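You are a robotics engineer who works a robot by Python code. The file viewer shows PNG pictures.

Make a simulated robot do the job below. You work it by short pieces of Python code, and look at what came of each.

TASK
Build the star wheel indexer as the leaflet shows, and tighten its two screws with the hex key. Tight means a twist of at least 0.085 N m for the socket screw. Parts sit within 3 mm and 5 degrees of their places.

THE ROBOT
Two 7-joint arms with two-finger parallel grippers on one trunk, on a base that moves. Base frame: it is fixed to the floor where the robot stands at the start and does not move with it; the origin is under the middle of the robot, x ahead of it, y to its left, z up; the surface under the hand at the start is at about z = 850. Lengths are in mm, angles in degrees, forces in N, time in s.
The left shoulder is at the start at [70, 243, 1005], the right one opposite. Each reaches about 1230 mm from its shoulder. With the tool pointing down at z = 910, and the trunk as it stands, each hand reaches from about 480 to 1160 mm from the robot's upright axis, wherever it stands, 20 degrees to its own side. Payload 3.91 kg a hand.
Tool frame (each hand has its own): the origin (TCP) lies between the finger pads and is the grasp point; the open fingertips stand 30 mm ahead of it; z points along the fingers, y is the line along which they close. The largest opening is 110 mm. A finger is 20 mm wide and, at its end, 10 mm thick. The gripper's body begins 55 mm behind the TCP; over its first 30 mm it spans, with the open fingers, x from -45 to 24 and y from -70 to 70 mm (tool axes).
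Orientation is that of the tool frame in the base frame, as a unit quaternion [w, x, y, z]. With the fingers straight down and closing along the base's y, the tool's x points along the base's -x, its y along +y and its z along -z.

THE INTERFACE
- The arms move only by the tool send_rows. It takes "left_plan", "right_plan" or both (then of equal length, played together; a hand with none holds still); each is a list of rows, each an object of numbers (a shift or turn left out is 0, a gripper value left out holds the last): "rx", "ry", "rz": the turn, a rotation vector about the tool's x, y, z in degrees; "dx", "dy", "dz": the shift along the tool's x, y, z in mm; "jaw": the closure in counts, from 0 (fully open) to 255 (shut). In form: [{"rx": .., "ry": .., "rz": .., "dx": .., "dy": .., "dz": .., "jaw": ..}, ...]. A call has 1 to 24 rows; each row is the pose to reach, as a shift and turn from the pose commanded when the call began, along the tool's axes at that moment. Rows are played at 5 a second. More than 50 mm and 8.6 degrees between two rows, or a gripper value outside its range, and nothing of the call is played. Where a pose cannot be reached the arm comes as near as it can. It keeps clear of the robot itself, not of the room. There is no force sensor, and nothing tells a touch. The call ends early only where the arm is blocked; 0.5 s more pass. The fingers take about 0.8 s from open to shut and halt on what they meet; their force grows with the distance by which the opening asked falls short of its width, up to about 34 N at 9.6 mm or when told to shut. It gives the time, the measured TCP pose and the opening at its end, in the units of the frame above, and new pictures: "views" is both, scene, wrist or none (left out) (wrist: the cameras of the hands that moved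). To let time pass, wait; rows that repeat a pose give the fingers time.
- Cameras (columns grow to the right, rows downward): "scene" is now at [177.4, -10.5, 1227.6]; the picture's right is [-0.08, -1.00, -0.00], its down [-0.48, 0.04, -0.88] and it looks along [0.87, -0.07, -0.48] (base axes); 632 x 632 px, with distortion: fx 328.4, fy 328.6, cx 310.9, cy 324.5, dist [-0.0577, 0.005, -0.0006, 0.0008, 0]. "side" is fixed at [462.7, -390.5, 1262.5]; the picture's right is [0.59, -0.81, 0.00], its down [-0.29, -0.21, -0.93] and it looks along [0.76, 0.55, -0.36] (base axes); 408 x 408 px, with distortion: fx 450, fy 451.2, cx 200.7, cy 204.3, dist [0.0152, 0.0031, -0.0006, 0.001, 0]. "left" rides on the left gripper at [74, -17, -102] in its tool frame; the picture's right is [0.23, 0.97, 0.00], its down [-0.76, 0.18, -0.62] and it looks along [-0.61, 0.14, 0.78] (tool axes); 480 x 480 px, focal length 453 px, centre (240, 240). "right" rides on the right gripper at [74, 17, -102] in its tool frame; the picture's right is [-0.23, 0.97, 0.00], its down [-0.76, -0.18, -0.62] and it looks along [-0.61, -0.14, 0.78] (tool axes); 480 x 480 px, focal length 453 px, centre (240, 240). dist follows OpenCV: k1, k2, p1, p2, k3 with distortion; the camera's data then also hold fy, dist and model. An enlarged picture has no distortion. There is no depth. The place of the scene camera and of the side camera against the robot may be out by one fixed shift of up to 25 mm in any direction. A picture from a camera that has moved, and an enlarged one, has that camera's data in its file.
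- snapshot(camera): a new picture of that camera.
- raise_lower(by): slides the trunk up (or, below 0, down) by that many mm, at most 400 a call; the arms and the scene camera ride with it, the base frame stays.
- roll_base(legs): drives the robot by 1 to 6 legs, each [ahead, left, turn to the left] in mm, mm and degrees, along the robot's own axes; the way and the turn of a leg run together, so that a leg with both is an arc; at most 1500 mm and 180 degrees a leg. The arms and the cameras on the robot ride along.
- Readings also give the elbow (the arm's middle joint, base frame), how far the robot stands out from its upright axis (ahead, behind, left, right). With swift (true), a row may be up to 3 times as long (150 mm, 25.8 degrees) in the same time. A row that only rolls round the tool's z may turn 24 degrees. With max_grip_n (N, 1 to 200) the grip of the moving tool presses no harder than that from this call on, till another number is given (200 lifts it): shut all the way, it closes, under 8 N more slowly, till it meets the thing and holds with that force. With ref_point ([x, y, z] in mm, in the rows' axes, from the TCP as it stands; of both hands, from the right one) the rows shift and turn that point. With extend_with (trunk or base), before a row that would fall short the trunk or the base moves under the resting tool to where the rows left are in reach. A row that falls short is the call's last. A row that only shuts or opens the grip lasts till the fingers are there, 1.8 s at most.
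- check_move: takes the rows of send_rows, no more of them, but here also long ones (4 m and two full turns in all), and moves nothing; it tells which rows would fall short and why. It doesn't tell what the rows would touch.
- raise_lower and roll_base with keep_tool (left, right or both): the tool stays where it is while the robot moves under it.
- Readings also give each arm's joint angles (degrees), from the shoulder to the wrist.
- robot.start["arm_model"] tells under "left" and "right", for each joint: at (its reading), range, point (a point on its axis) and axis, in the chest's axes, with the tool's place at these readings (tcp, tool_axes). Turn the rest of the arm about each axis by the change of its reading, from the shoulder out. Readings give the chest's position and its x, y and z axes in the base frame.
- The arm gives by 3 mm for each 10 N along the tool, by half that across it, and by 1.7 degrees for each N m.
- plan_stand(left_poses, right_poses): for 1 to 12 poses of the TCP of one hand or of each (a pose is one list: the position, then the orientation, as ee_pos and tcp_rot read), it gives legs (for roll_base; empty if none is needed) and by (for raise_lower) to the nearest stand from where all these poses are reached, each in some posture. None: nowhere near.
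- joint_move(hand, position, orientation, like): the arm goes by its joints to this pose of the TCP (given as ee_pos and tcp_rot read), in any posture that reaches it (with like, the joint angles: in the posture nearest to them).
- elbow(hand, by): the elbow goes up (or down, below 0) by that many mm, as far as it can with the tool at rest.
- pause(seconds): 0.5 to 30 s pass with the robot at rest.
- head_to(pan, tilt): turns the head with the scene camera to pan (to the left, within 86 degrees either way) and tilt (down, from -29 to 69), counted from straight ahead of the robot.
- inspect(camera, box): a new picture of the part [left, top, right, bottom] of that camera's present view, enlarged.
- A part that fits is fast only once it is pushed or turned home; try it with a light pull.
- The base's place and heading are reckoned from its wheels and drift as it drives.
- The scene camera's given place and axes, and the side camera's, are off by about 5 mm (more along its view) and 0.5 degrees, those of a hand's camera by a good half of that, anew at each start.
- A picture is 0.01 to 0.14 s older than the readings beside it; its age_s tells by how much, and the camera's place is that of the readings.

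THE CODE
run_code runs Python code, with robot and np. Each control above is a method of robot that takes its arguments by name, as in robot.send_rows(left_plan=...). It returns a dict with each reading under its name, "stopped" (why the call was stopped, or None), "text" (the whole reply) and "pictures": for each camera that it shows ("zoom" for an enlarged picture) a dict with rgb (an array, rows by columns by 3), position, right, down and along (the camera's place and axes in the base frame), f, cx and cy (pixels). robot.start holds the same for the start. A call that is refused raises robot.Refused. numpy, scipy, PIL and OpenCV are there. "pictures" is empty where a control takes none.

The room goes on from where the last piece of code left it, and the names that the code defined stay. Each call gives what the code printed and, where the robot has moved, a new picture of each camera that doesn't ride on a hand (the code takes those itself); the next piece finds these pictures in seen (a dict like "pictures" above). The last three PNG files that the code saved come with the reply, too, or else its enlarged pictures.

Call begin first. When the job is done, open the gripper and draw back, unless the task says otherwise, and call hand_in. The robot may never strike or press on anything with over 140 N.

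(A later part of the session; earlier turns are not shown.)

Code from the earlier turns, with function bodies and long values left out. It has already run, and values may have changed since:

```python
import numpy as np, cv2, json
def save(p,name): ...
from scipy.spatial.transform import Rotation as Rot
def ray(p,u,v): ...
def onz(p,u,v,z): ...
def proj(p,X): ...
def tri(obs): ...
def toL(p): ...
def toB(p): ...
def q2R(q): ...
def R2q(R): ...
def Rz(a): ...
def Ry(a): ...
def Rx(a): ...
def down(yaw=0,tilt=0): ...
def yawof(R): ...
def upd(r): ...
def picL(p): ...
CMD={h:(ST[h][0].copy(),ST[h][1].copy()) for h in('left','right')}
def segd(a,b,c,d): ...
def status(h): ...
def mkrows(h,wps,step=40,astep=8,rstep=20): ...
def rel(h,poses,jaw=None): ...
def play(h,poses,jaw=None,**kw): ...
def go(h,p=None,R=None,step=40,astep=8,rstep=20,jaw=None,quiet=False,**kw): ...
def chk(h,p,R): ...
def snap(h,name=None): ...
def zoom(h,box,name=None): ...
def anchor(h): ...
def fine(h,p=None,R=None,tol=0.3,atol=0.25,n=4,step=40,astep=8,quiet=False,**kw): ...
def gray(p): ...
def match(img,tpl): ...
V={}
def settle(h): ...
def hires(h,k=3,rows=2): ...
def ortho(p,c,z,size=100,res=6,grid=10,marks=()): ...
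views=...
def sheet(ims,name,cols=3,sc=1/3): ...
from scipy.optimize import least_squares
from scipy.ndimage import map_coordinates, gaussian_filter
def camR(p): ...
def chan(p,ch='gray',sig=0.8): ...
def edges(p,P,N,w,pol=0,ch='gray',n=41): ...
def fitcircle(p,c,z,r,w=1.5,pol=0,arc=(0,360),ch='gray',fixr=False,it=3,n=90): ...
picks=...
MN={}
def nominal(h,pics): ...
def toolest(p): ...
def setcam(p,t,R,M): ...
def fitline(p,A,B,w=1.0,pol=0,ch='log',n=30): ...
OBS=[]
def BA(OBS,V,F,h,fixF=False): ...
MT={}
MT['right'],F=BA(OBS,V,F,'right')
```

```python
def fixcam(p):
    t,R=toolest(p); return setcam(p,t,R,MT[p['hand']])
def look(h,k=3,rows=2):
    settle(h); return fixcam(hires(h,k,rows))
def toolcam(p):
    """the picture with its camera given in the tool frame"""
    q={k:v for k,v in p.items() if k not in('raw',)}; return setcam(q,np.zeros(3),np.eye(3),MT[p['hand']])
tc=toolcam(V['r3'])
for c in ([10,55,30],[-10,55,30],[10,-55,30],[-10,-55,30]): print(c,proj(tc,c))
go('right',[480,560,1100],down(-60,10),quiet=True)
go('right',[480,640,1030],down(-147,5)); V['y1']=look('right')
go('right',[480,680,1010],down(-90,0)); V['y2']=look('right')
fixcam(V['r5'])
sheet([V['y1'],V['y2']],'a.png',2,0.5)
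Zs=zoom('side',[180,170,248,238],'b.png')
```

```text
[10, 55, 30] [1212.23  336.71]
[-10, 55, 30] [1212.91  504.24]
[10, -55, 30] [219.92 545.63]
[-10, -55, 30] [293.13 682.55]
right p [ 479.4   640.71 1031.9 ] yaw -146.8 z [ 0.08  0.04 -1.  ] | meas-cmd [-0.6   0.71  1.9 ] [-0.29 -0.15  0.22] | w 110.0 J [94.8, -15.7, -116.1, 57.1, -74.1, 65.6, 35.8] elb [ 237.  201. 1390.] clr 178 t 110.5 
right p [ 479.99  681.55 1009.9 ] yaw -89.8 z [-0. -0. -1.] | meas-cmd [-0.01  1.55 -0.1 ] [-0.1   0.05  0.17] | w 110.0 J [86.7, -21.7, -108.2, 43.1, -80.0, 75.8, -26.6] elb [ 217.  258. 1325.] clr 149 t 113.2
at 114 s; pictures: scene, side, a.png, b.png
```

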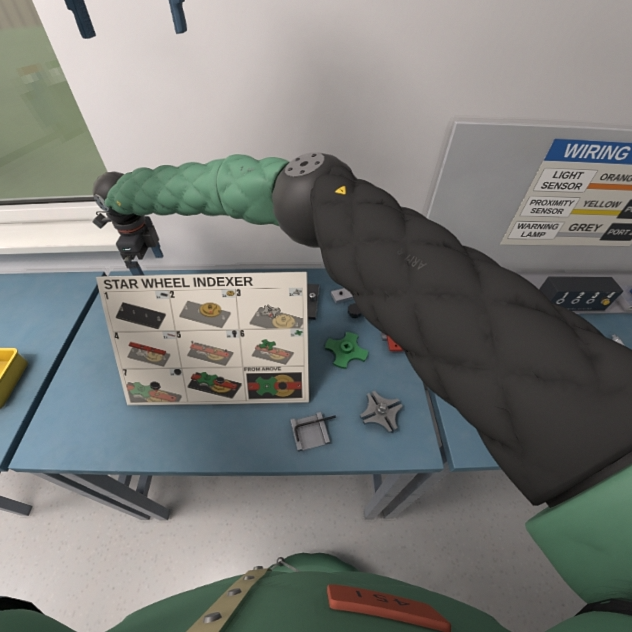

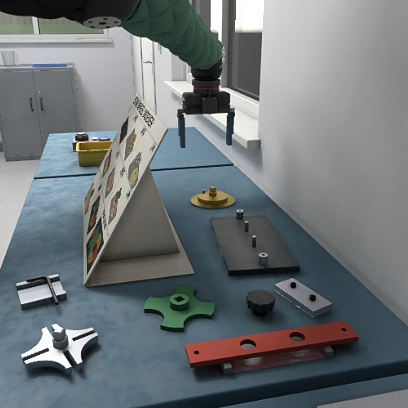

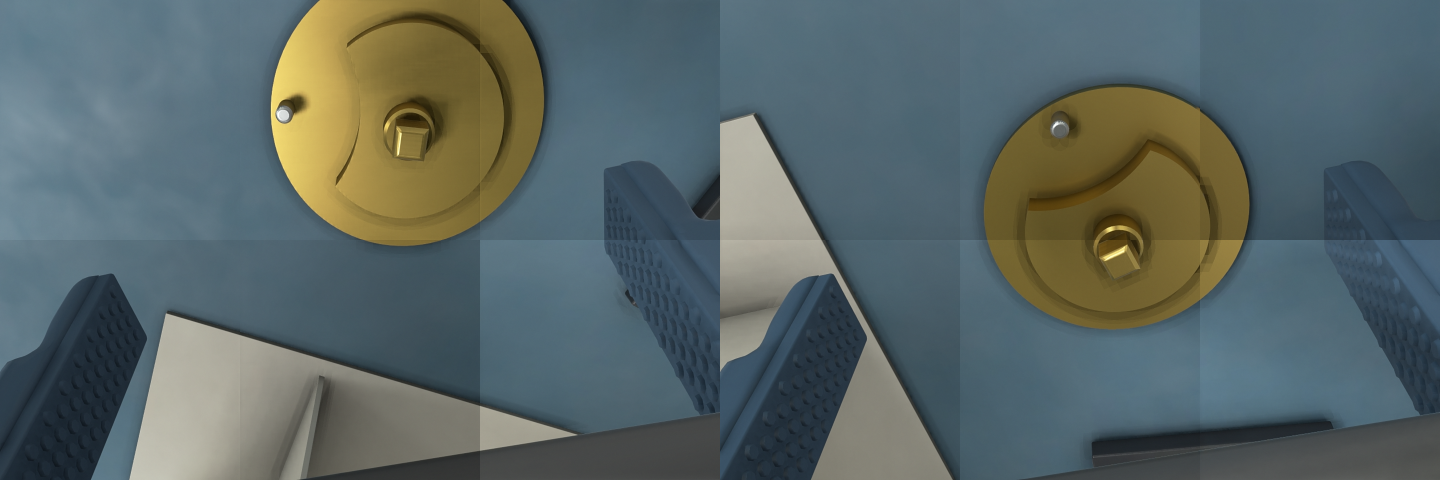

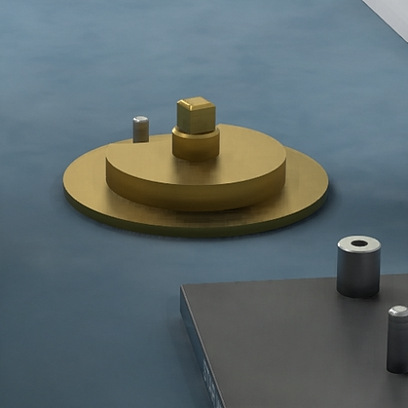

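```python
peg=tri([(V['r5'],958,363),(V['y1'],568,230),(V['y2'],678,259)]);print('peg',peg)
c1=tri([(V['r5'],812,299),(V['y1'],672,382),(V['y2'],614,422)]);print('c1',c1)
c2=tri([(V['r5'],912,516),(V['y1'],694,94),(V['y2'],858,301)]);print('c2',c2)
sq=tri([(V['r5'],754,488),(V['y1'],820,293),(V['y2'],803,526)]);print('sq',sq)
for k in('r5','y1','y2'):
    print(k,fitcircle(V[k],sq[0],854,55,3,0,ch='rb'))
ims=[ortho(V[k],sq[0],sq[0][2],40,12,5) for k in('r5','y1','y2')]
sheet(ims,'a.png',3,1)
```

```text
peg (array([469.59, 671.75, 864.35]), [0.72, 0.14, 0.85])
c1 (array([449.25, 643.24, 866.71]), [0.56, 0.98, 1.16])
c2 (array([501.14, 656.65, 864.6 ]), [0.56, 0.37, 0.54])
sq (array([482.22, 624.6 , 887.87]), [0.9, 0.79, 1.51])
r5 (array([481.76, 624.67, 854.  ]), 55.59, 0.041)
y1 (array([482.21, 624.43, 854.  ]), 55.73, 0.043)
y2 (array([483.13, 624.01, 854.  ]), 55.49, 0.038)
at 114 s; pictures: a.png
```

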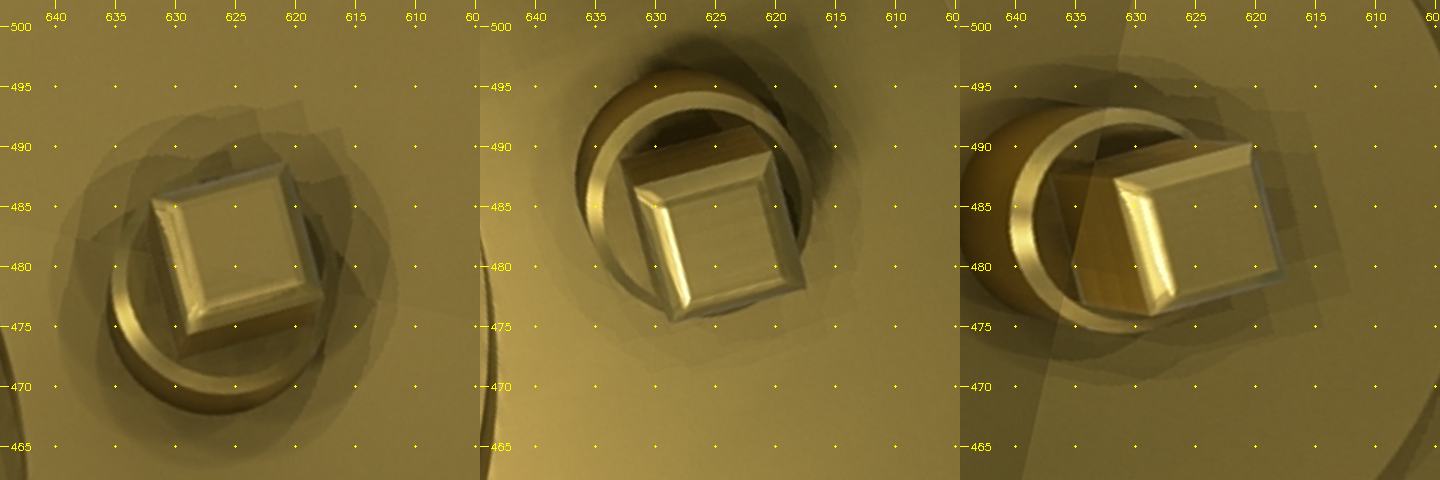

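```python
Sc=picL(seen['scene']);Sd=picL(seen['side'])
print('sill',tri([(Sc,146,243),(Sd,259,139)]),tri([(Sc,139,252),(Sd,249,146)]))
print('leaflet top',tri([(Sc,305,273),(Sd,166,128)]),tri([(Sc,96,279),(Sd,137,93)]))
print('wall foot',onz(Sd,350,262,850),onz(V['r7'],1300,850,850))
def jawc(w): return int(round(np.clip(255*(1-w/110),0,255)))
def grip(h,w=None,n=None,rows=1,jaw=None):
    kw={} if n is None else {'max_grip_n':n}
    j=jawc(w) if jaw is None else jaw
    r=upd(robot.send_rows(**{h+'_plan':[{'jaw':j}]*rows},**kw)); print(h,'width',r[h+'_width'],r['stopped'] or ''); return r
go('right',[482.3,624.4,1010],down(-165,0)); grip('right',40)
go('right',[482.3,624.4,960]); 
go('right',[482.3,624.4,935]); A=look('right'); print(A['T'][0]); save(cv2.resize(A['rgb'],None,fx=.5,fy=.5,interpolation=cv2.INTER_AREA),'a.png')
```

```text
sill (array([621.49, 755.53, 968.13]), [11.71, 11.71]) (array([603.1 , 779.16, 946.13]), [8.82, 8.82])
leaflet top (array([ 301.29,  283.55, 1117.73]), [0.97, 0.97]) (array([ 292.59,  694.39, 1116.87]), [2.81, 2.81])
wall foot [644.31 270.95 850.  ] [634.23 492.7  850.  ]
right p [ 481.61  625.84 1010.4 ] yaw -165.1 z [-0. -0. -1.] | meas-cmd [-0.69  1.44  0.4 ] [-0.01  0.26 -0.1 ] | w 110.0 J [89.5, -14.8, -110.6, 53.7, -78.2, 72.9, 51.4] elb [ 241.  195. 1346.] clr 162 t 116.1 
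right width 40.1 
right p [480.52 626.47 960.6 ] yaw -165.1 z [-0. -0. -1.] | meas-cmd [-1.78  2.07  0.6 ] [-0.21  0.15 -0.1 ] | w 40.1 J [86.2, -15.8, -112.2, 51.2, -79.7, 70.9, 50.5] elb [ 239.  204. 1317.] clr 126 t 118.7 
right p [480.37 625.28 936.4 ] yaw -165.0 z [-0. -0. -1.] | meas-cmd [-1.93  0.88  1.4 ] [-0.16  0.05  0.01] | w 40.1 J [84.4, -16.4, -113.0, 49.6, -80.4, 69.9, 49.9] elb [ 233.  207. 1299.] clr 107 t 119.4 
[479.78 625.45 935.48]
at 120 s; pictures: scene, side, a.png
```

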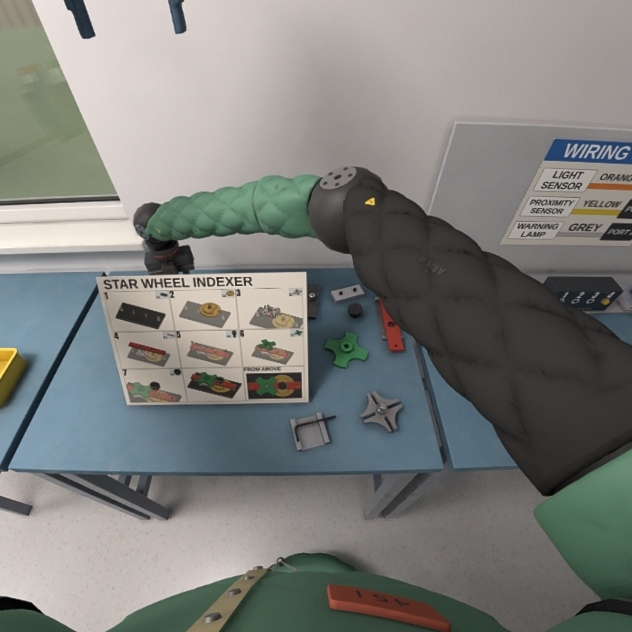

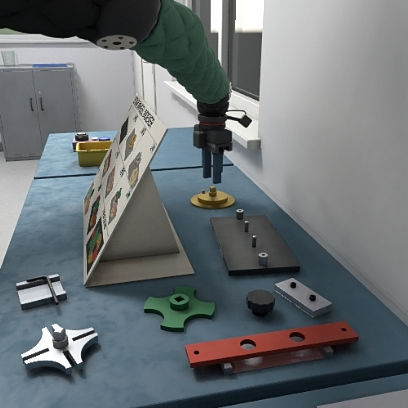

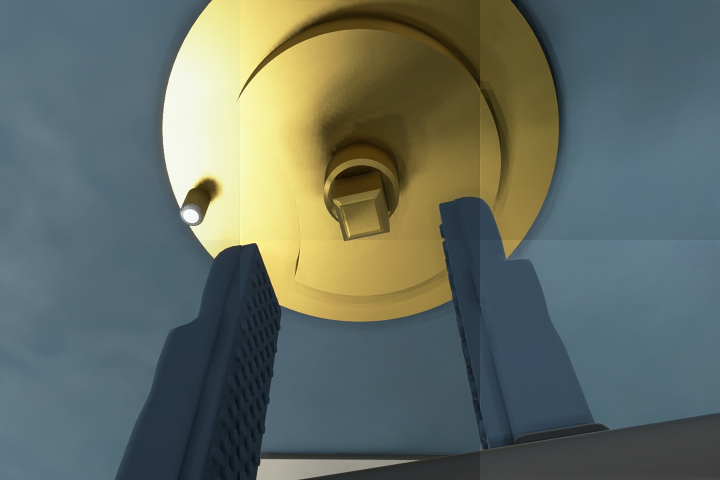

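```python
r=upd(robot.elbow(hand='right',by=60)); status('right')
def circ3(p,c,r,w=1.5,pol=0,ch='rb',arc=(0,360)):
    """circle of known radius: solve x,y,z"""
    c=np.array(c,float)
    for k in range(4):
        cc,rr,e=fitcircle(p,c,c[2],r,w,pol,arc,ch,n=180); o=p['position']; c=o+(cc-o)*r/rr
    return c,e
A=look('right'); c,e=circ3(A,[482.3,624.4,854],55.6,4); print(A['T'][0],c,e,'disc - tcp',c-A['T'][0])
for k in('r5','y1','y2'): print(circ3(V[k],[482.3,624.4,854],55.6,3))
```

```text
right p [479.99 626.01 936.1 ] yaw -165.0 z [-0. -0. -1.] | meas-cmd [-2.31  1.61  1.1 ] [-0.05  0.1   0.01] | w 40.1 J [91.6, -20.8, -129.6, 49.3, -60.4, 61.4, 46.5] elb [ 224.  242. 1356.] clr 124 t 121.2 
[479.48 625.65 935.82] [481.3  624.08 852.66] 0.033 disc - tcp [  1.82  -1.57 -83.16]
(array([481.78, 624.66, 853.89]), 0.039)
(array([482.36, 624.53, 854.67]), 0.048)
(array([483.1 , 623.75, 853.49]), 0.04)
at 122 s; pictures: scene, side, 275_zoom.png, 276_zoom.png, 277_zoom.png
```

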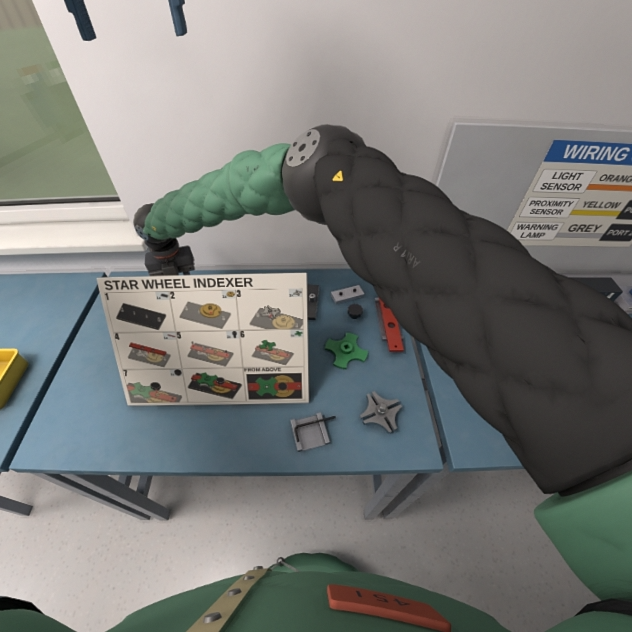

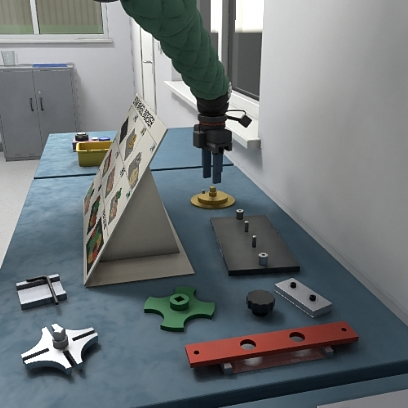

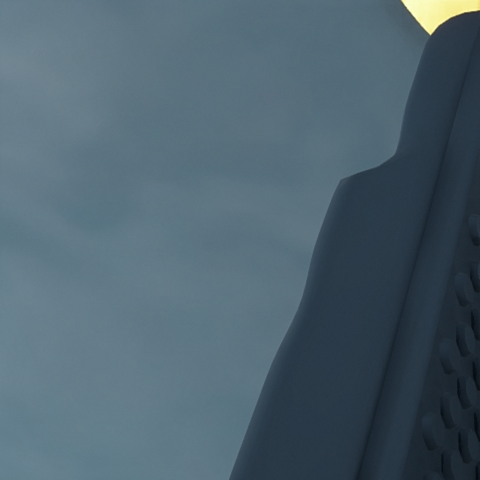

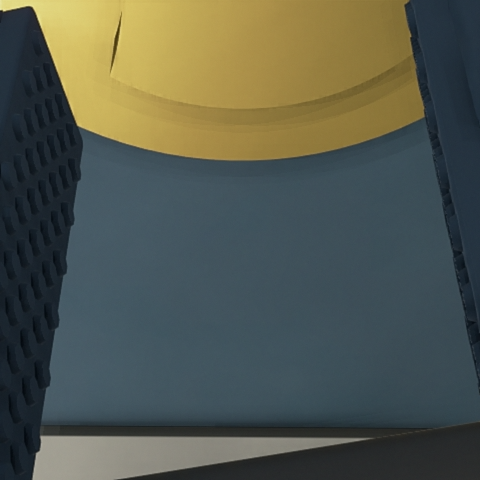

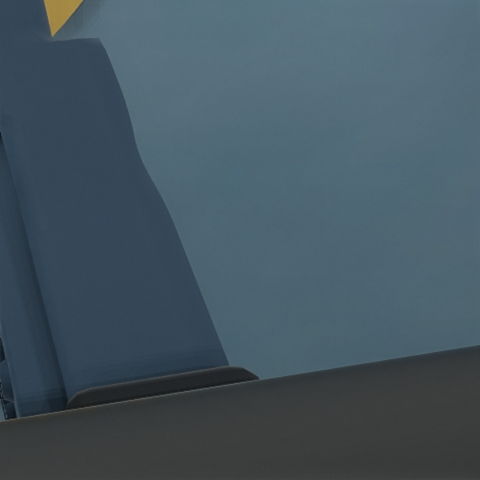

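```python
def by(h,d,**kw): return go(h,CMD[h][0]+np.array(d,float),**kw)
def small(p,name,sc=0.5): save(cv2.resize(p['rgb'] if isinstance(p,dict) else p,None,fx=sc,fy=sc,interpolation=cv2.INTER_AREA),name)
by('right',[1.8,-1.6,-29],step=15)
A=look('right'); c,e=circ3(A,[482.3,624.4,854],55.6,4); print(A['T'][0],c,e,'disc - tcp',c-A['T'][0])
small(A,'a.png'); Zs=zoom('side',[180,150,248,218],'b.png')
```

```text
right p [484.18 623.84 906.3 ] yaw -165.1 z [-0. -0. -1.] | meas-cmd [0.08 1.04 0.3 ] [-0.21  0.15 -0.1 ] | w 40.1 J [86.8, -19.8, -124.9, 46.5, -67.9, 63.6, 46.7] elb [ 224.  236. 1316.] clr 100 t 122.5 
[483.33 623.44 907.04] [481.23 623.67 853.32] 0.035 disc - tcp [ -2.1    0.23 -53.72]
at 123 s; pictures: scene, side, a.png, b.png
```

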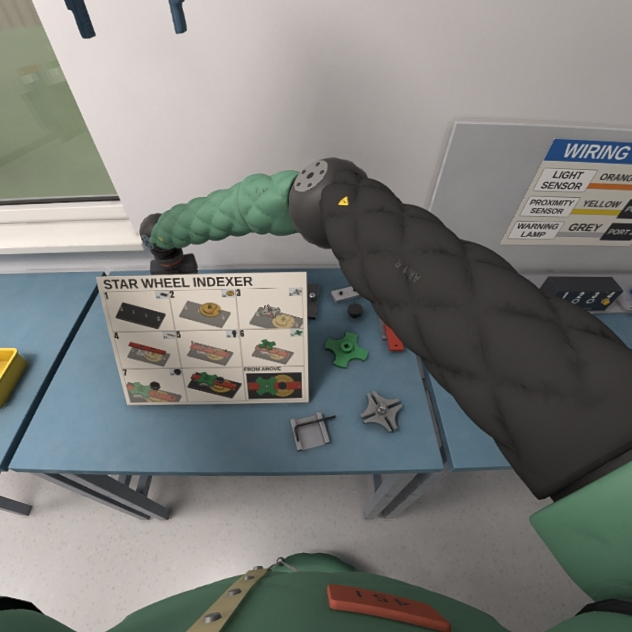

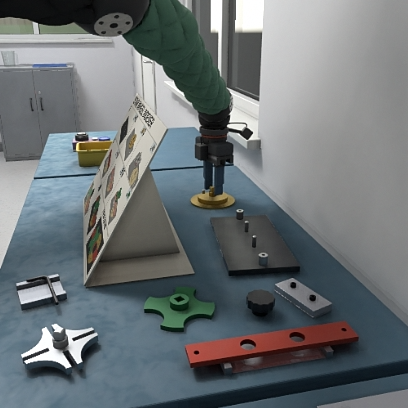

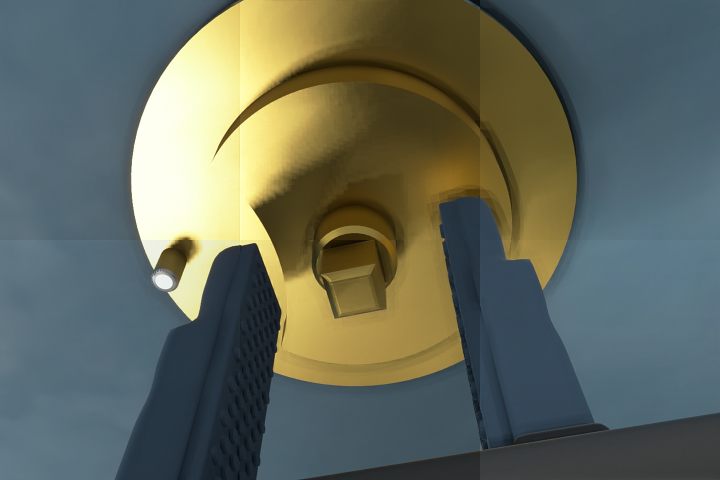

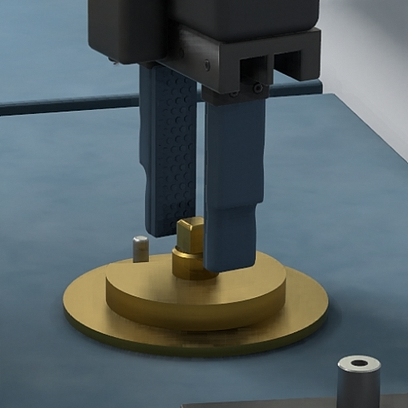

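```python
by('right',[-1.5,0,0])
grip('right',14,n=15); grip('right',0,n=200,rows=3)
A=look('right'); c,e=circ3(A,[482.3,624.4,854],55.6,4); print(A['T'][0],c,e,'disc - tcp',c-A['T'][0])
by('right',[0,0,15],step=8)
by('right',[0,0,55],step=20)
A=look('right'); tc=toolcam(A)
small(A,'a.png'); Zs=zoom('side',[170,130,260,220],'b.png')
```

```text
right p [481.91 623.84 907.5 ] yaw -165.0 z [-0. -0. -1.] | meas-cmd [-0.69  1.04  1.5 ] [-0.16  0.05  0.01] | w 40.1 J [87.2, -19.3, -123.9, 47.6, -68.8, 64.0, 47.4] elb [ 230.  232. 1311.] clr 99 t 123.6 
right width 16.0 
right width 11.5 
[481.11 623.21 907.59] [481.6  623.79 852.95] 0.034 disc - tcp [  0.5    0.58 -54.64]
right p [481.85 622.85 919.2 ] yaw -165.1 z [ 0.  0. -1.] | meas-cmd [-0.75  0.05 -1.8 ] [ 0.   0.  -0.1] | w 11.5 J [86.3, -17.9, -119.9, 48.7, -73.2, 65.7, 48.6] elb [ 233.  220. 1310.] clr 105 t 127.5 
right p [482.24 623.32 975.4 ] yaw -165.0 z [ 0.  0. -1.] | meas-cmd [-0.36  0.52 -0.6 ] [0.   0.   0.01] | w 11.5 J [88.8, -15.8, -114.7, 52.4, -76.0, 69.6, 50.5] elb [ 241.  203. 1338.] clr 142 t 128.5
at 129 s; pictures: scene, side, a.png, b.png
```

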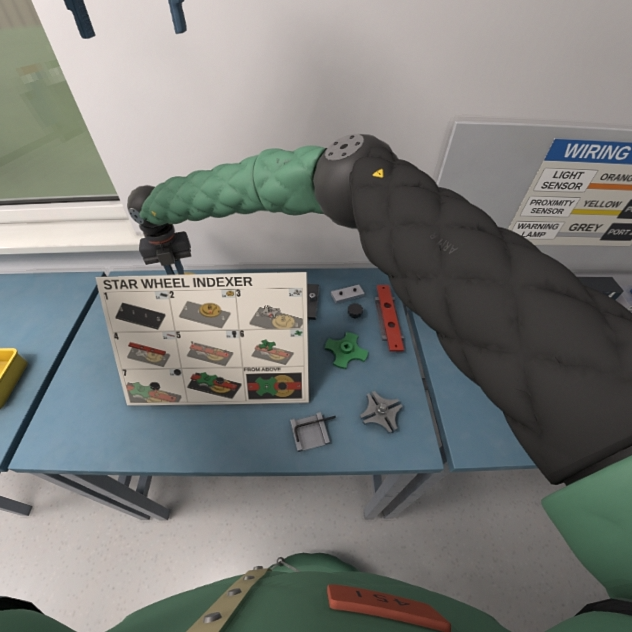

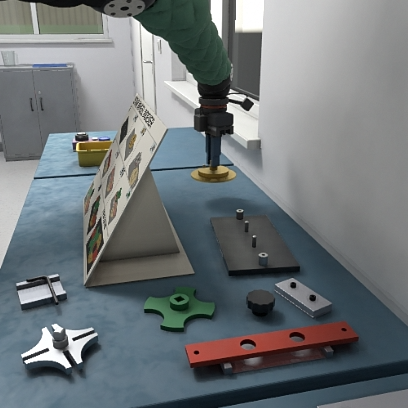

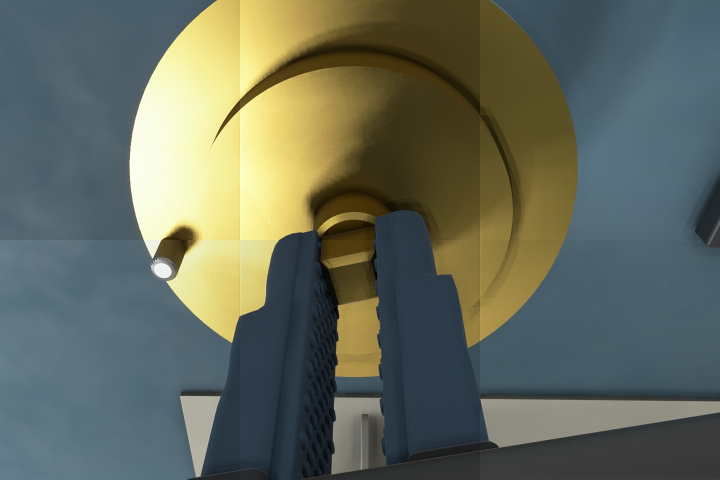

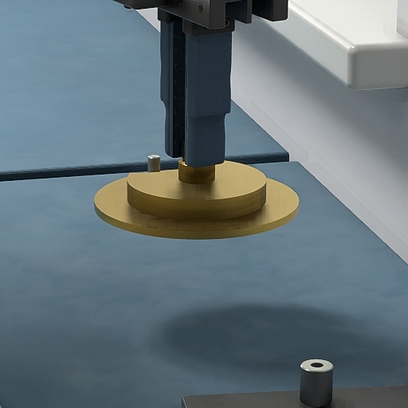

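```python
PY=-5.9
def measF(p,n):
    X=F[n]
    if n.startswith('post'):
        c,r,e=fitcircle(p,X,X[2],7.85,2.5,-1,ch='log'); c,r,e=fitcircle(p,c,X[2],3.0,1.0,+1,ch='log'); c2,r2,e2=fitcircle(p,c,X[2],7.85,0.8,-1,ch='log')
        return 0.5*(c+c2),(r,e,r2,e2)
    if n.startswith('pin'):
        c,r,e=fitcircle(p,X,X[2],3.97,2.2,-1,ch='log',fixr=True); c,r,e=fitcircle(p,c,X[2],3.97,0.8,-1,ch='log'); return c,(r,e)
def solveT(p,obs,sp=0.6,sr=0.07,verbose=True):
    t0,R0=toolest(p); M=MT[p['hand']]
    def f(x):
        setcam(p,t0+x[:3],Rot.from_rotvec(x[3:],degrees=True).as_matrix()@R0,M)
        return np.concatenate([x[:3]/sp,x[3:]/sr]+[(proj(p,X)-uv)/0.7 for X,uv in obs])
    s=least_squares(f,np.zeros(6),loss='soft_l1'); r=f(s.x)
    if verbose: print('  corr',s.x,'res',r[6:]*0.7)
    return p['T']
def locate(p,names,verbose=True,**kw):
    obs=[]
    for n in names:
        c,info=measF(p,n); obs.append((F[n],proj(p,c)))
        if verbose: print('  ',n,c-F[n],info)
    return solveT(p,obs,verbose=verbose,**kw)
def inhand_circle(p,c,r,w=2,ch='rb',pol=0,arc=(0,360)):
    tc=toolcam(p); return circ3(tc,c,r,w,pol,ch,arc)
print(inhand_circle(A,[0,0,54],55.6))
go('right',[485,480,990],down(-85,0),step=30)
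go('right',[492,334.2,975],down(PY,0),step=30)
go('right',[492,334.2,955],step=10)
A=look('right'); H=inhand_circle(A,[0,0,54],55.6); print(H)
small(A,'a.png')
t,R=locate(A,['postR','pinL']); print(t,yawof(R),'disc centre',t+R@H[0],'pin',F['pinR'])
```

```text
(array([ 0.83, -0.4 , 54.97]), 0.03)
right p [484.36 480.73 989.8 ] yaw -85.0 z [-0. -0. -1.] | meas-cmd [-0.64  0.73 -0.2 ] [-0.28  0.23 -0.01] | w 11.5 J [90.9, 0.6, -111.8, 71.7, -82.4, 69.6, -26.0] elb [ 267.   56. 1359.] clr 162 t 131.5 
right p [489.89 336.08 974.9 ] yaw -6.1 z [ 0. -0. -1.] | meas-cmd [-2.11  1.88 -0.1 ] [-0.07 -0.14 -0.25] | w 11.5 J [91.4, 14.5, -112.4, 82.8, -86.4, 68.0, -107.0] elb [ 257.  -79. 1358.] clr 166 t 134.5 
right p [489.64 335.46 954.9 ] yaw -6.1 z [ 0. -0. -1.] | meas-cmd [-2.36  1.26 -0.1 ] [-0.07 -0.14 -0.25] | w 11.5 J [90.0, 14.2, -112.8, 81.8, -87.3, 67.1, -107.2] elb [ 259.  -75. 1343.] clr 157 t 135.4 
(array([ 0.86, -0.24, 54.85]), 0.067)
   postR [ 0.96 -0.67  0.  ] (3.14, 0.015, 7.99, 0.043)
   pinL [ 1.19 -0.23  0.  ] (4.02, 0.022)
  corr [-0.8   0.37 -0.57 -0.01  0.01  0.04] res [ 0.1   0.15 -0.06 -0.27]
[489.69 335.38 953.76] -6.1255791687319965 disc centre [488.95 335.16 898.91] pin [492.08 334.18 882.86]
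at 136 s; pictures: scene, side, a.png
```

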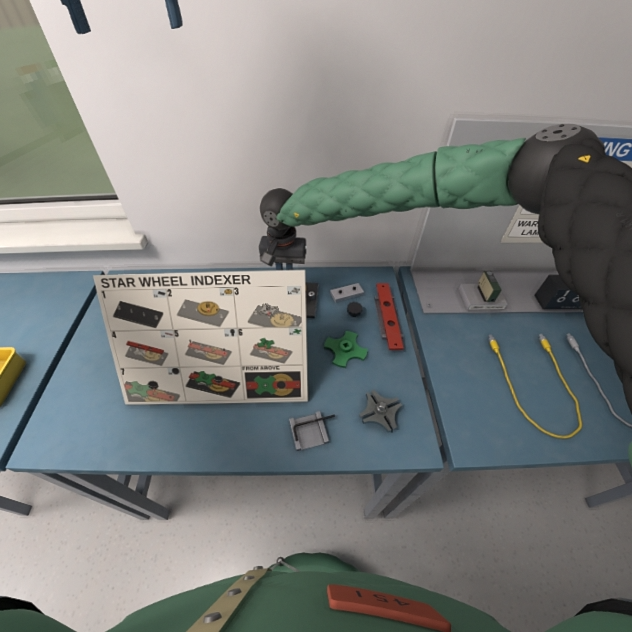

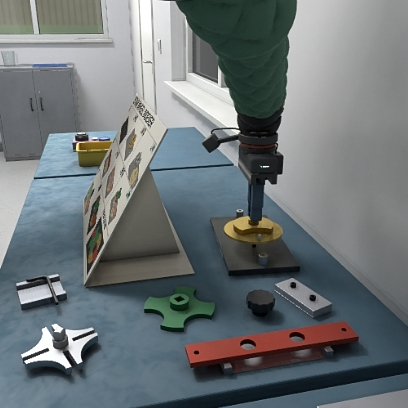

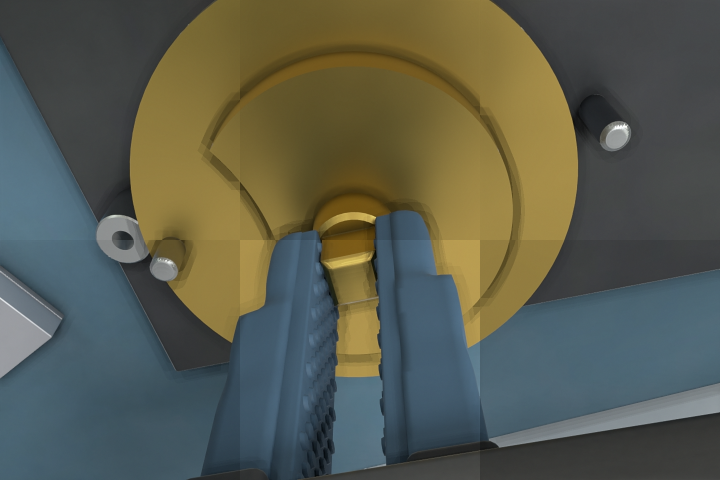

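```python
def servo(h,meas,target,tol=0.3,ztol=0.8,n=8,gain=0.8):
    for i in range(n):
        c=meas(); e=np.array(target)-c; print(i,'at',c,'err',e,'cmd',CMD[h][0])
        if np.linalg.norm(e[:2])<tol and abs(e[2])<ztol: return c
        assert np.linalg.norm(e)<20
        if abs(e[2])<ztol*0.6: e[2]=0
        by(h,e*(1 if np.linalg.norm(e)>3 else gain),step=6,quiet=True)
    return meas()
def m_driver():
    global A
    A=look('right'); H=inhand_circle(A,[0,0,54],55.6)[0]; t,R=locate(A,['postR','pinL'],verbose=False); return t+R@H
servo('right',m_driver,[F['pinR'][0],F['pinR'][1],890.0])
small(A,'a.png'); Zs=zoom('side',[216,205,284,273],'b.png')
```

```text
0 at [488.78 335.32 898.96] err [ 3.3  -1.14 -8.96] cmd [492.  334.2 955. ]
1 at [492.61 333.67 891.01] err [-0.53  0.51 -1.01] cmd [495.3  333.06 946.04]
2 at [492.09 334.65 890.6 ] err [-0.01 -0.48 -0.6 ] cmd [494.88 333.47 945.23]
3 at [492.29 334.62 890.43] err [-0.21 -0.44 -0.43] cmd [494.87 333.09 944.75]
4 at [492.34 334.6  890.43] err [-0.26 -0.42 -0.43] cmd [494.69 332.74 944.75]
5 at [491.93 333.34 890.04] err [ 0.15  0.84 -0.04] cmd [494.48 332.4  944.75]
6 at [492.13 334.2  889.9 ] err [-0.05 -0.02  0.1 ] cmd [494.6  333.07 944.75]
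at 143 s; pictures: scene, side, a.png, b.png
```

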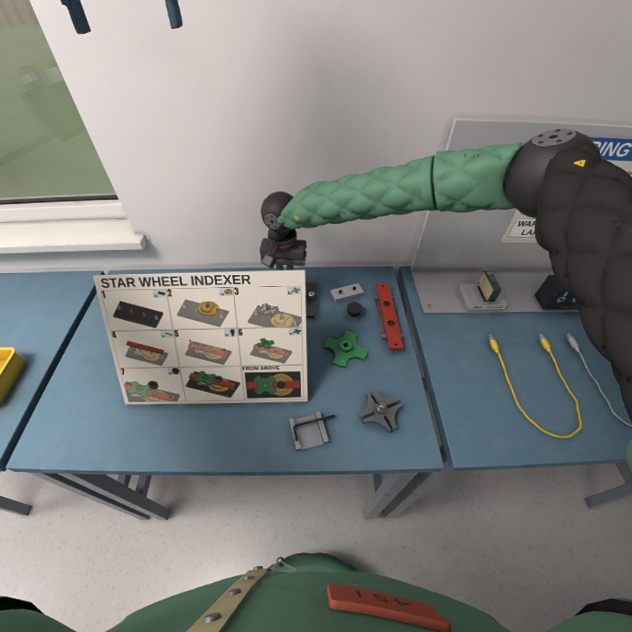

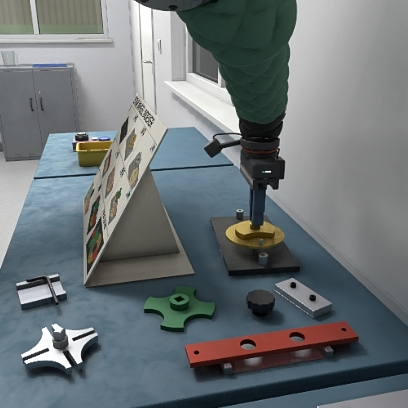

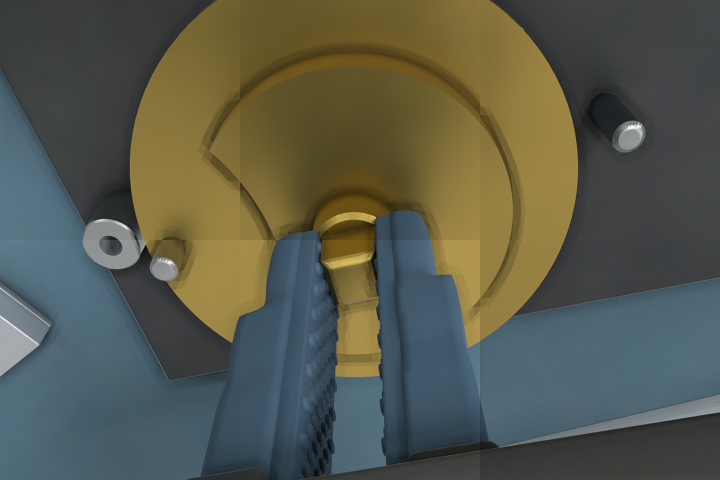

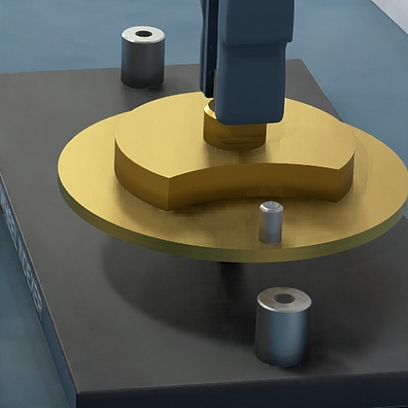

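```python
z0=890.0
for i in range(3):
    by('right',[0,0,-3],quiet=True); z0-=3; c=m_driver(); print(c,'lag',round(c[2]-z0,2),inhand_circle(A,[0,0,54],55.6))
    if c[2]-z0>2.5: break
small(A,'a.png')
```

```text
[491.39 334.17 887.78] lag 0.78 (array([ 0.86, -0.25, 54.79]), 0.061)
[491.92 334.12 883.68] lag -0.32 (array([ 0.87, -0.25, 54.77]), 0.061)
[491.34 334.04 881.49] lag 0.49 (array([ 0.88, -0.24, 54.74]), 0.056)
at 146 s; pictures: scene, side, a.png
```

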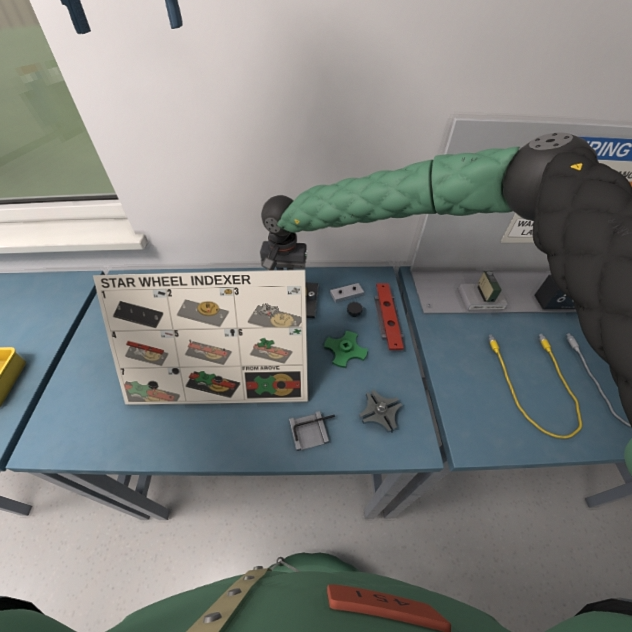

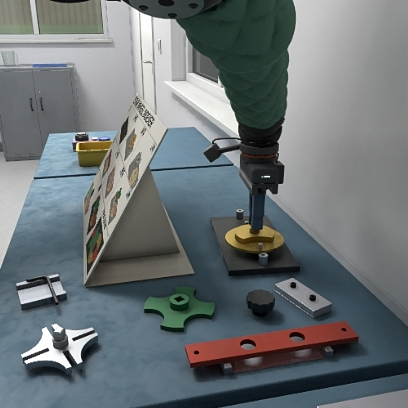

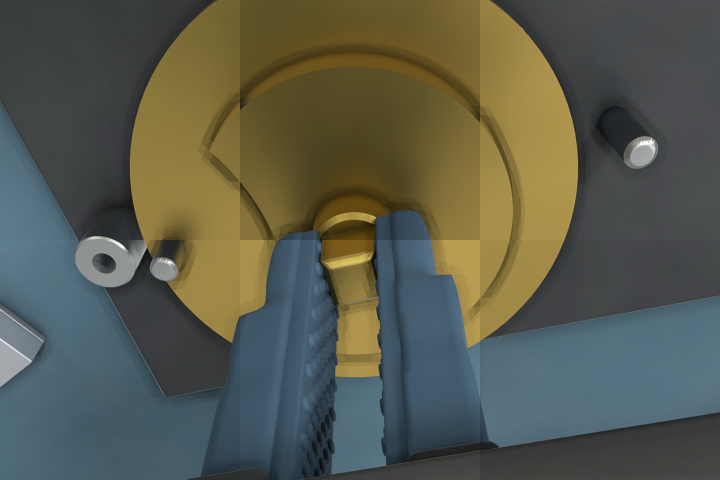

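```python
for d in (5,5,4,2.5,1.5):
    by('right',[0.1,0,-d],step=3,quiet=True); z0-=d; c=m_driver(); print(c,'lag',round(c[2]-z0,2),inhand_circle(A,[0,0,54],55.6))
    if c[2]-z0>1.8: break
small(A,'a.png'); Zs=zoom('side',[220,215,288,283],'b.png')
```

```text
[492.01 334.45 875.9 ] lag -0.1 (array([ 0.89, -0.25, 54.71]), 0.055)
[492.05 334.29 871.16] lag 0.16 (array([ 0.88, -0.25, 54.68]), 0.051)
[492.14 334.1  866.85] lag -0.15 (array([ 0.87, -0.25, 54.71]), 0.049)
[492.14 334.11 866.74] lag 2.24 (array([ 0.87, -0.25, 54.71]), 0.045)
at 151 s; pictures: scene, side, a.png, b.png
```

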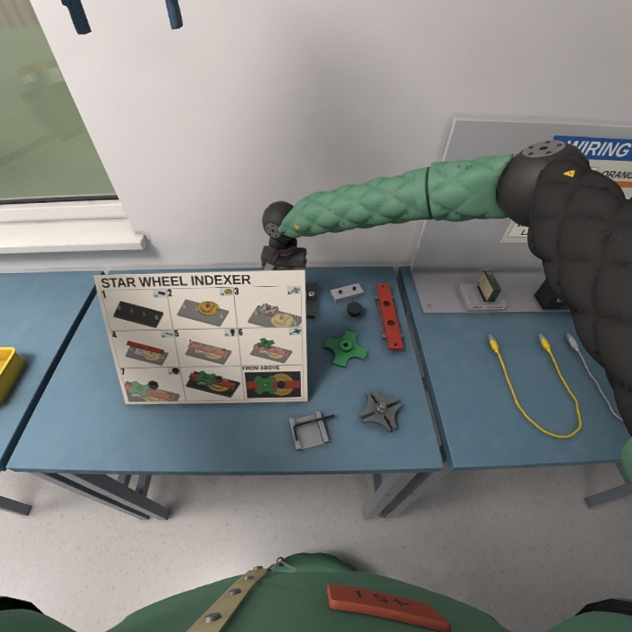

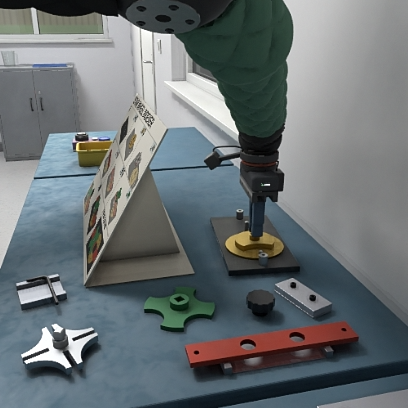

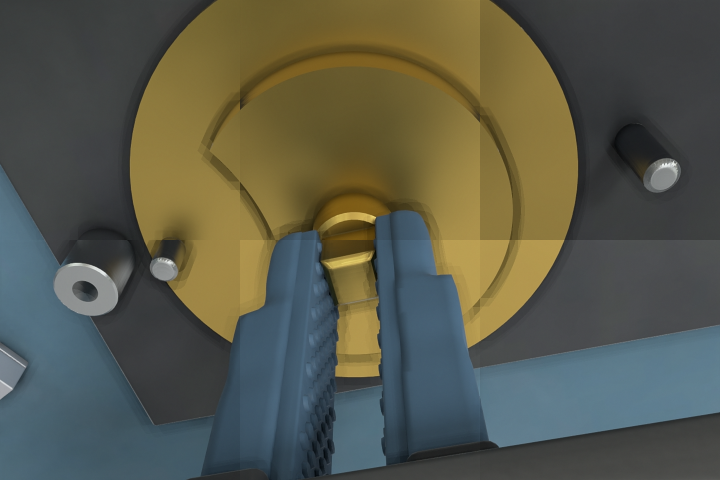

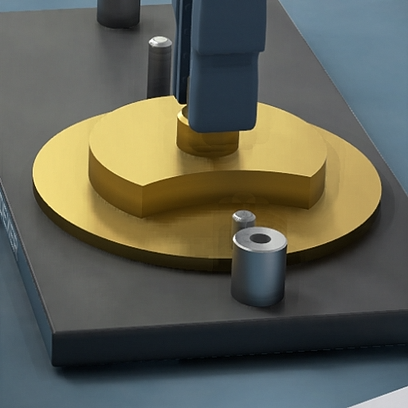

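```python
by('right',[0,0,-3],step=1.5); c=m_driver(); print(c,inhand_circle(A,[0,0,54],55.6))
by('right',[0,0,4.5],step=2.5); c=m_driver(); print(c)
grip('right',30,rows=3)
by('right',[0,0,50],step=15)
A=look('right'); locate(A,['postR','pinL']); c,e=circ3(A,[492,334,866],55.6); print(c,e)
pg,r,e=fitcircle(A,[487,285.4],877,2.9,2,-1,ch='log'); print('peg',pg,r,e,np.degrees(np.arctan2(pg[1]-c[1],pg[0]-c[0])))
small(A,'a.png')
```

```text
right p [493.16 333.9  920.8 ] yaw -6.1 z [ 0. -0. -1.] | meas-cmd [-1.85  0.83  4.55] [-0.04 -0.25 -0.25] | w 11.5 J [87.6, 13.4, -113.3, 79.4, -88.5, 65.7, -108.2] elb [ 257.  -71. 1323.] clr 148 t 151.2 
[492.14 334.11 866.74] (array([ 0.87, -0.25, 54.71]), 0.044)
right p [493.16 333.9  920.8 ] yaw -6.1 z [ 0. -0. -1.] | meas-cmd [-1.85  0.83  0.05] [-0.04 -0.25 -0.25] | w 11.5 J [87.7, 13.4, -113.3, 79.5, -88.5, 65.8, -108.1] elb [ 257.  -69. 1324.] clr 147 t 152.3 
[492.13 334.12 866.75]
right width 29.9 
right p [496.05 333.65 971.7 ] yaw -6.1 z [ 0.  0. -1.] | meas-cmd [1.04 0.58 0.95] [ 0.04 -0.11 -0.25] | w 29.9 J [90.3, 14.4, -111.9, 81.4, -86.9, 68.1, -107.9] elb [ 256.  -76. 1351.] clr 169 t 155.1 
   postR [ 1.73 -0.61  0.  ] (3.13, 0.02, 8.0, 0.038)
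   pinL [ 1.75 -0.21  0.  ] (4.02, 0.017)
  corr [-1.52  0.31 -0.53  0.01  0.01 -0.  ] res [ 0.05 -0.1  -0.03 -0.05]
[492.08 334.17 867.34] 0.025
peg [487.11 285.18 877.  ] 3.5 0.031 -95.79073448933096
at 156 s; pictures: scene, side, a.png
```

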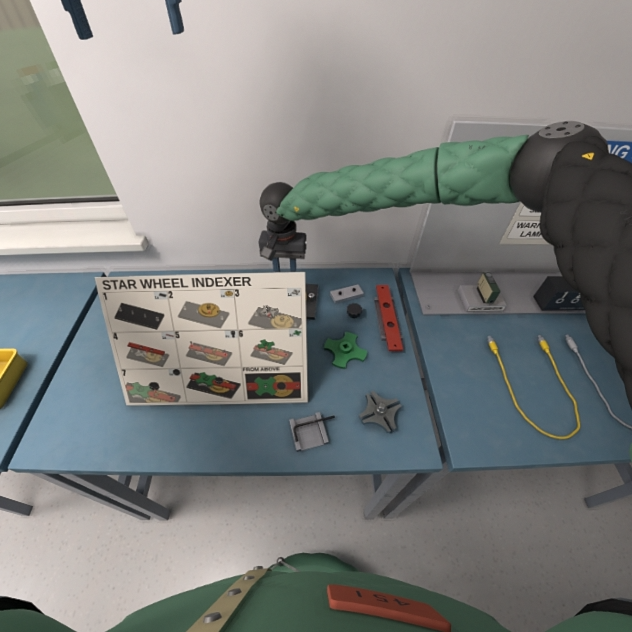

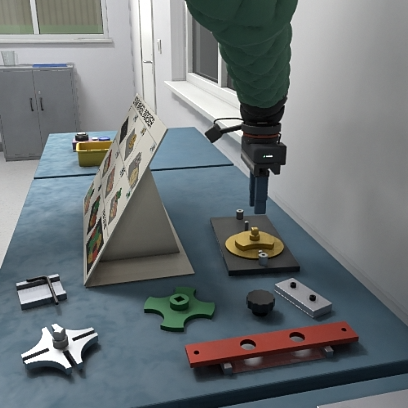

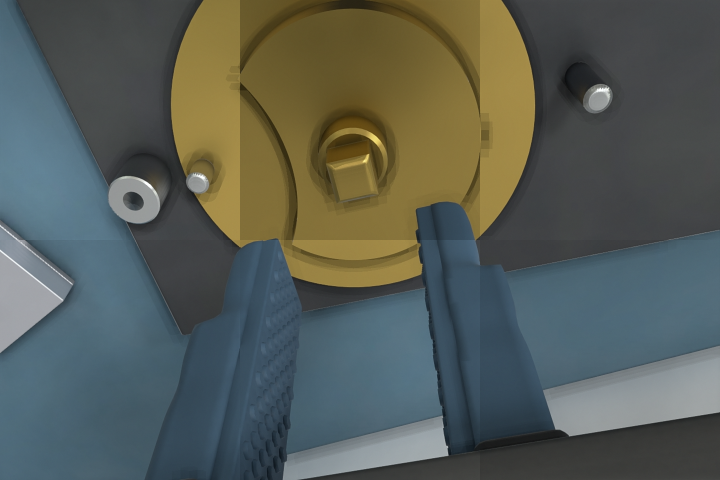

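```python
go('right',[480,300,1020],quiet=True); grip('right',110)
go('right',[450,130,1020],down(0,10)); V['s0']=look('right')
go('right',[300,140,1020],down(0,15)); V['g1']=look('right')
go('right',[110,120,1010],down(0,15)); V['s1']=look('right')
go('right',[110,130,1000],down(-90,5)); V['s2']=look('right')
sheet([V[k] for k in('s0','g1','s1','s2')],'a.png',2,0.5)
Zs=zoom('side',[5,262,125,382],'b.png')
```

```text
right width 109.7 
right p [ 447.21  130.63 1020.  ] yaw -0.1 z [-0.17  0.   -0.99] | meas-cmd [-2.79  0.63  0.  ] [ 0.06 -0.15 -0.14] | w 109.7 J [94.2, 34.2, -112.1, 94.3, -79.6, 75.1, -123.8] elb [ 190. -252. 1385.] clr 250 t 160.6 
right p [ 301.08  140.06 1021.5 ] yaw 0.2 z [-0.25 -0.   -0.97] | meas-cmd [1.08 0.06 1.5 ] [-0.03 -0.27  0.18] | w 109.7 J [95.4, 39.7, -113.9, 112.9, -80.1, 74.4, -111.9] elb [ 164. -297. 1389.] clr 173 t 162.5 
right p [ 109.18  121.83 1008.8 ] yaw 0.2 z [-0.25 -0.   -0.97] | meas-cmd [-0.82  1.83 -1.2 ] [-0.03 -0.27  0.18] | w 109.7 J [94.5, 46.5, -119.3, 135.7, -91.9, 70.3, -94.3] elb [ 119. -344. 1384.] clr 228 t 165.1 
right p [110.57 130.67 999.6 ] yaw -90.0 z [ 0.    0.09 -1.  ] | meas-cmd [ 0.57  0.67 -0.4 ] [ 0.09 -0.15 -0.05] | w 109.7 J [88.2, 49.6, -115.0, 140.9, -112.7, 69.7, 4.3] elb [  98. -364. 1341.] clr 265 t 168.5
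at 169 s; pictures: scene, side, a.png, b.png
```

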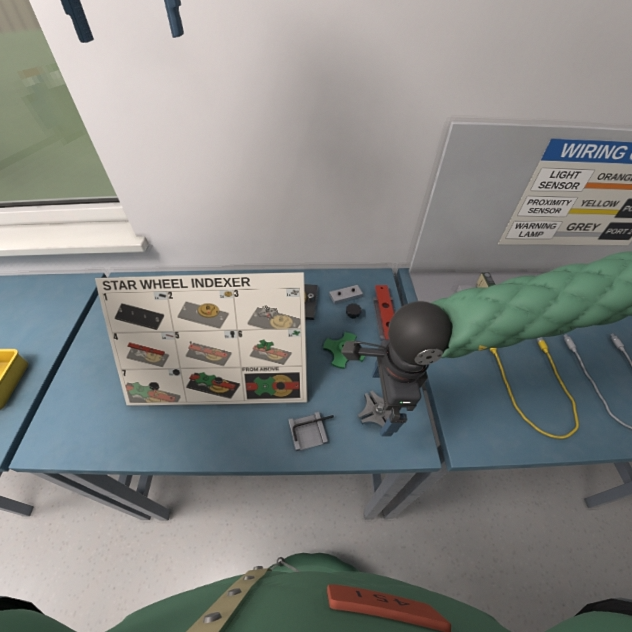

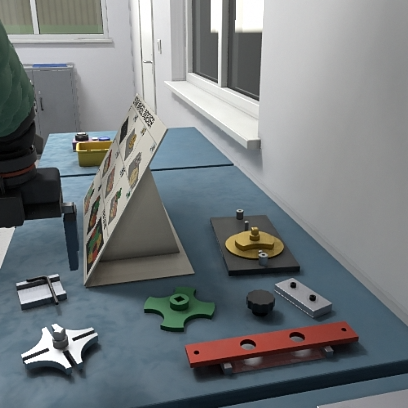

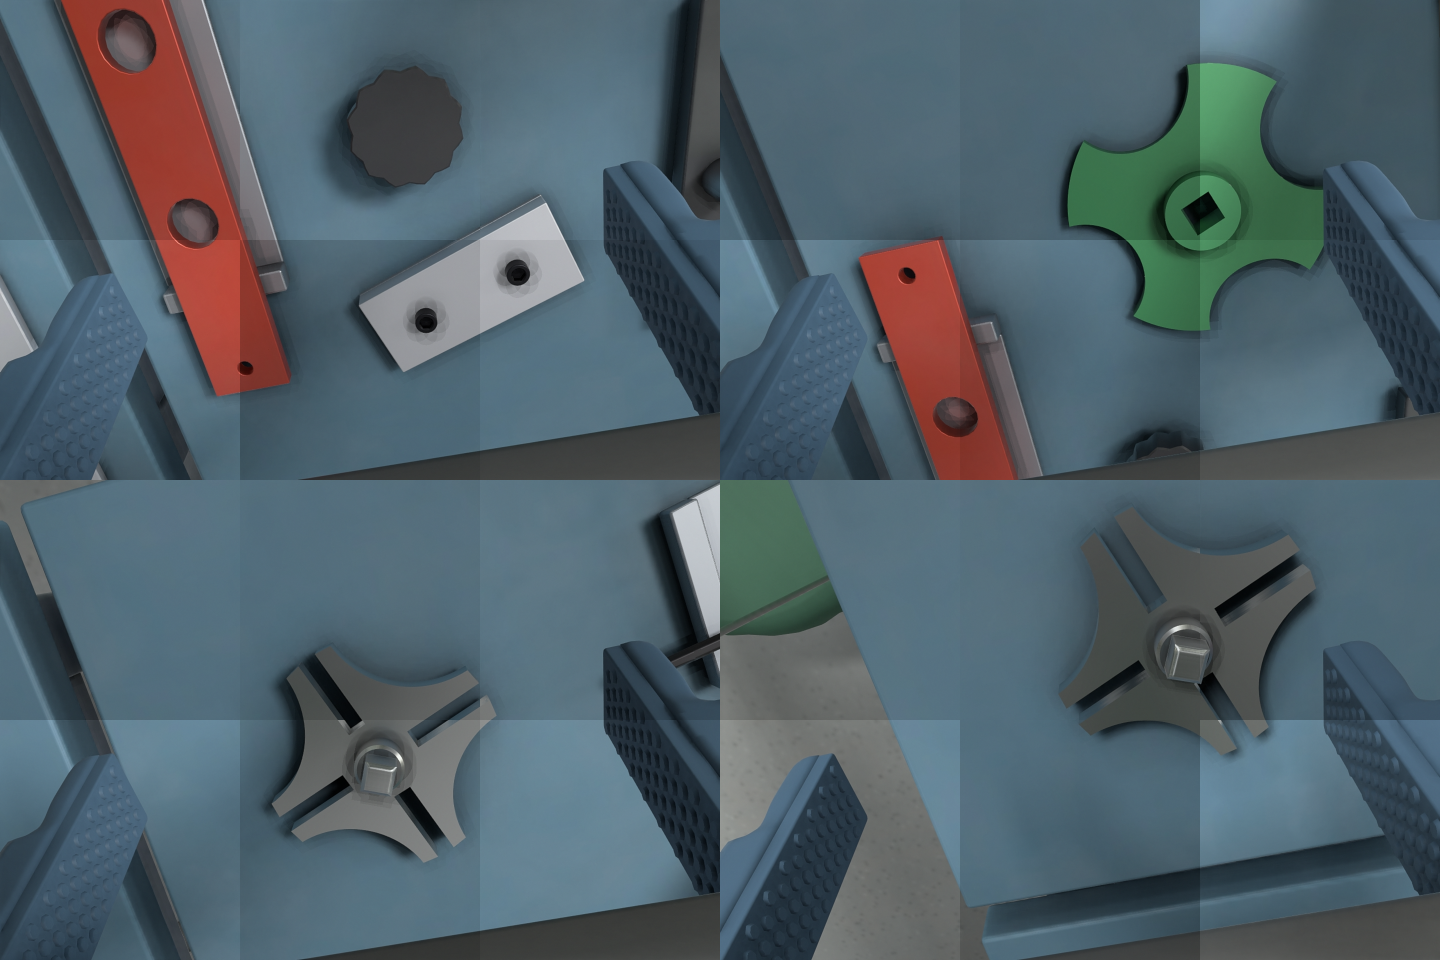

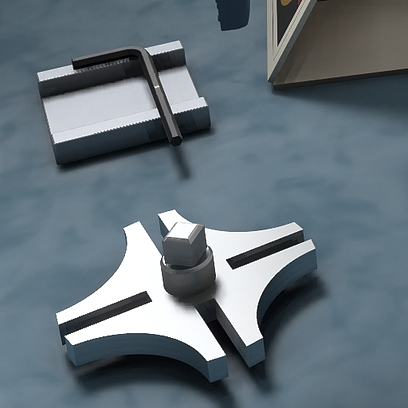

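```python
sq=tri([(V['s1'],2*380,2*(782-480)),(V['s2'],2*(1187-720),2*(666-480))]);print('sq',sq)
tp=tri([(V['s1'],2*496,2*(717-480)),(V['s2'],2*(1139-720),2*(513-480))]);print('tip',tp)
tp=tri([(V['s1'],2*421,2*(862-480)),(V['s2'],2*(1315-720),2*(588-480))]);print('tip',tp)
sheet([ortho(V[k],sq[0],865,120,6,10) for k in('s1','s2')],'a.png',2,1)
sheet([ortho(V[k],sq[0],sq[0][2],30,12,5) for k in('s1','s2')],'b.png',2,1)
```

```text
sq (array([142.15, 115.74, 891.59]), [0.47, 0.47])
tip (array([134.64, 161.52, 866.37]), [1.93, 1.93])
tip (array([191.41, 122.73, 862.1 ]), [0.46, 0.46])
at 169 s; pictures: a.png, b.png
```

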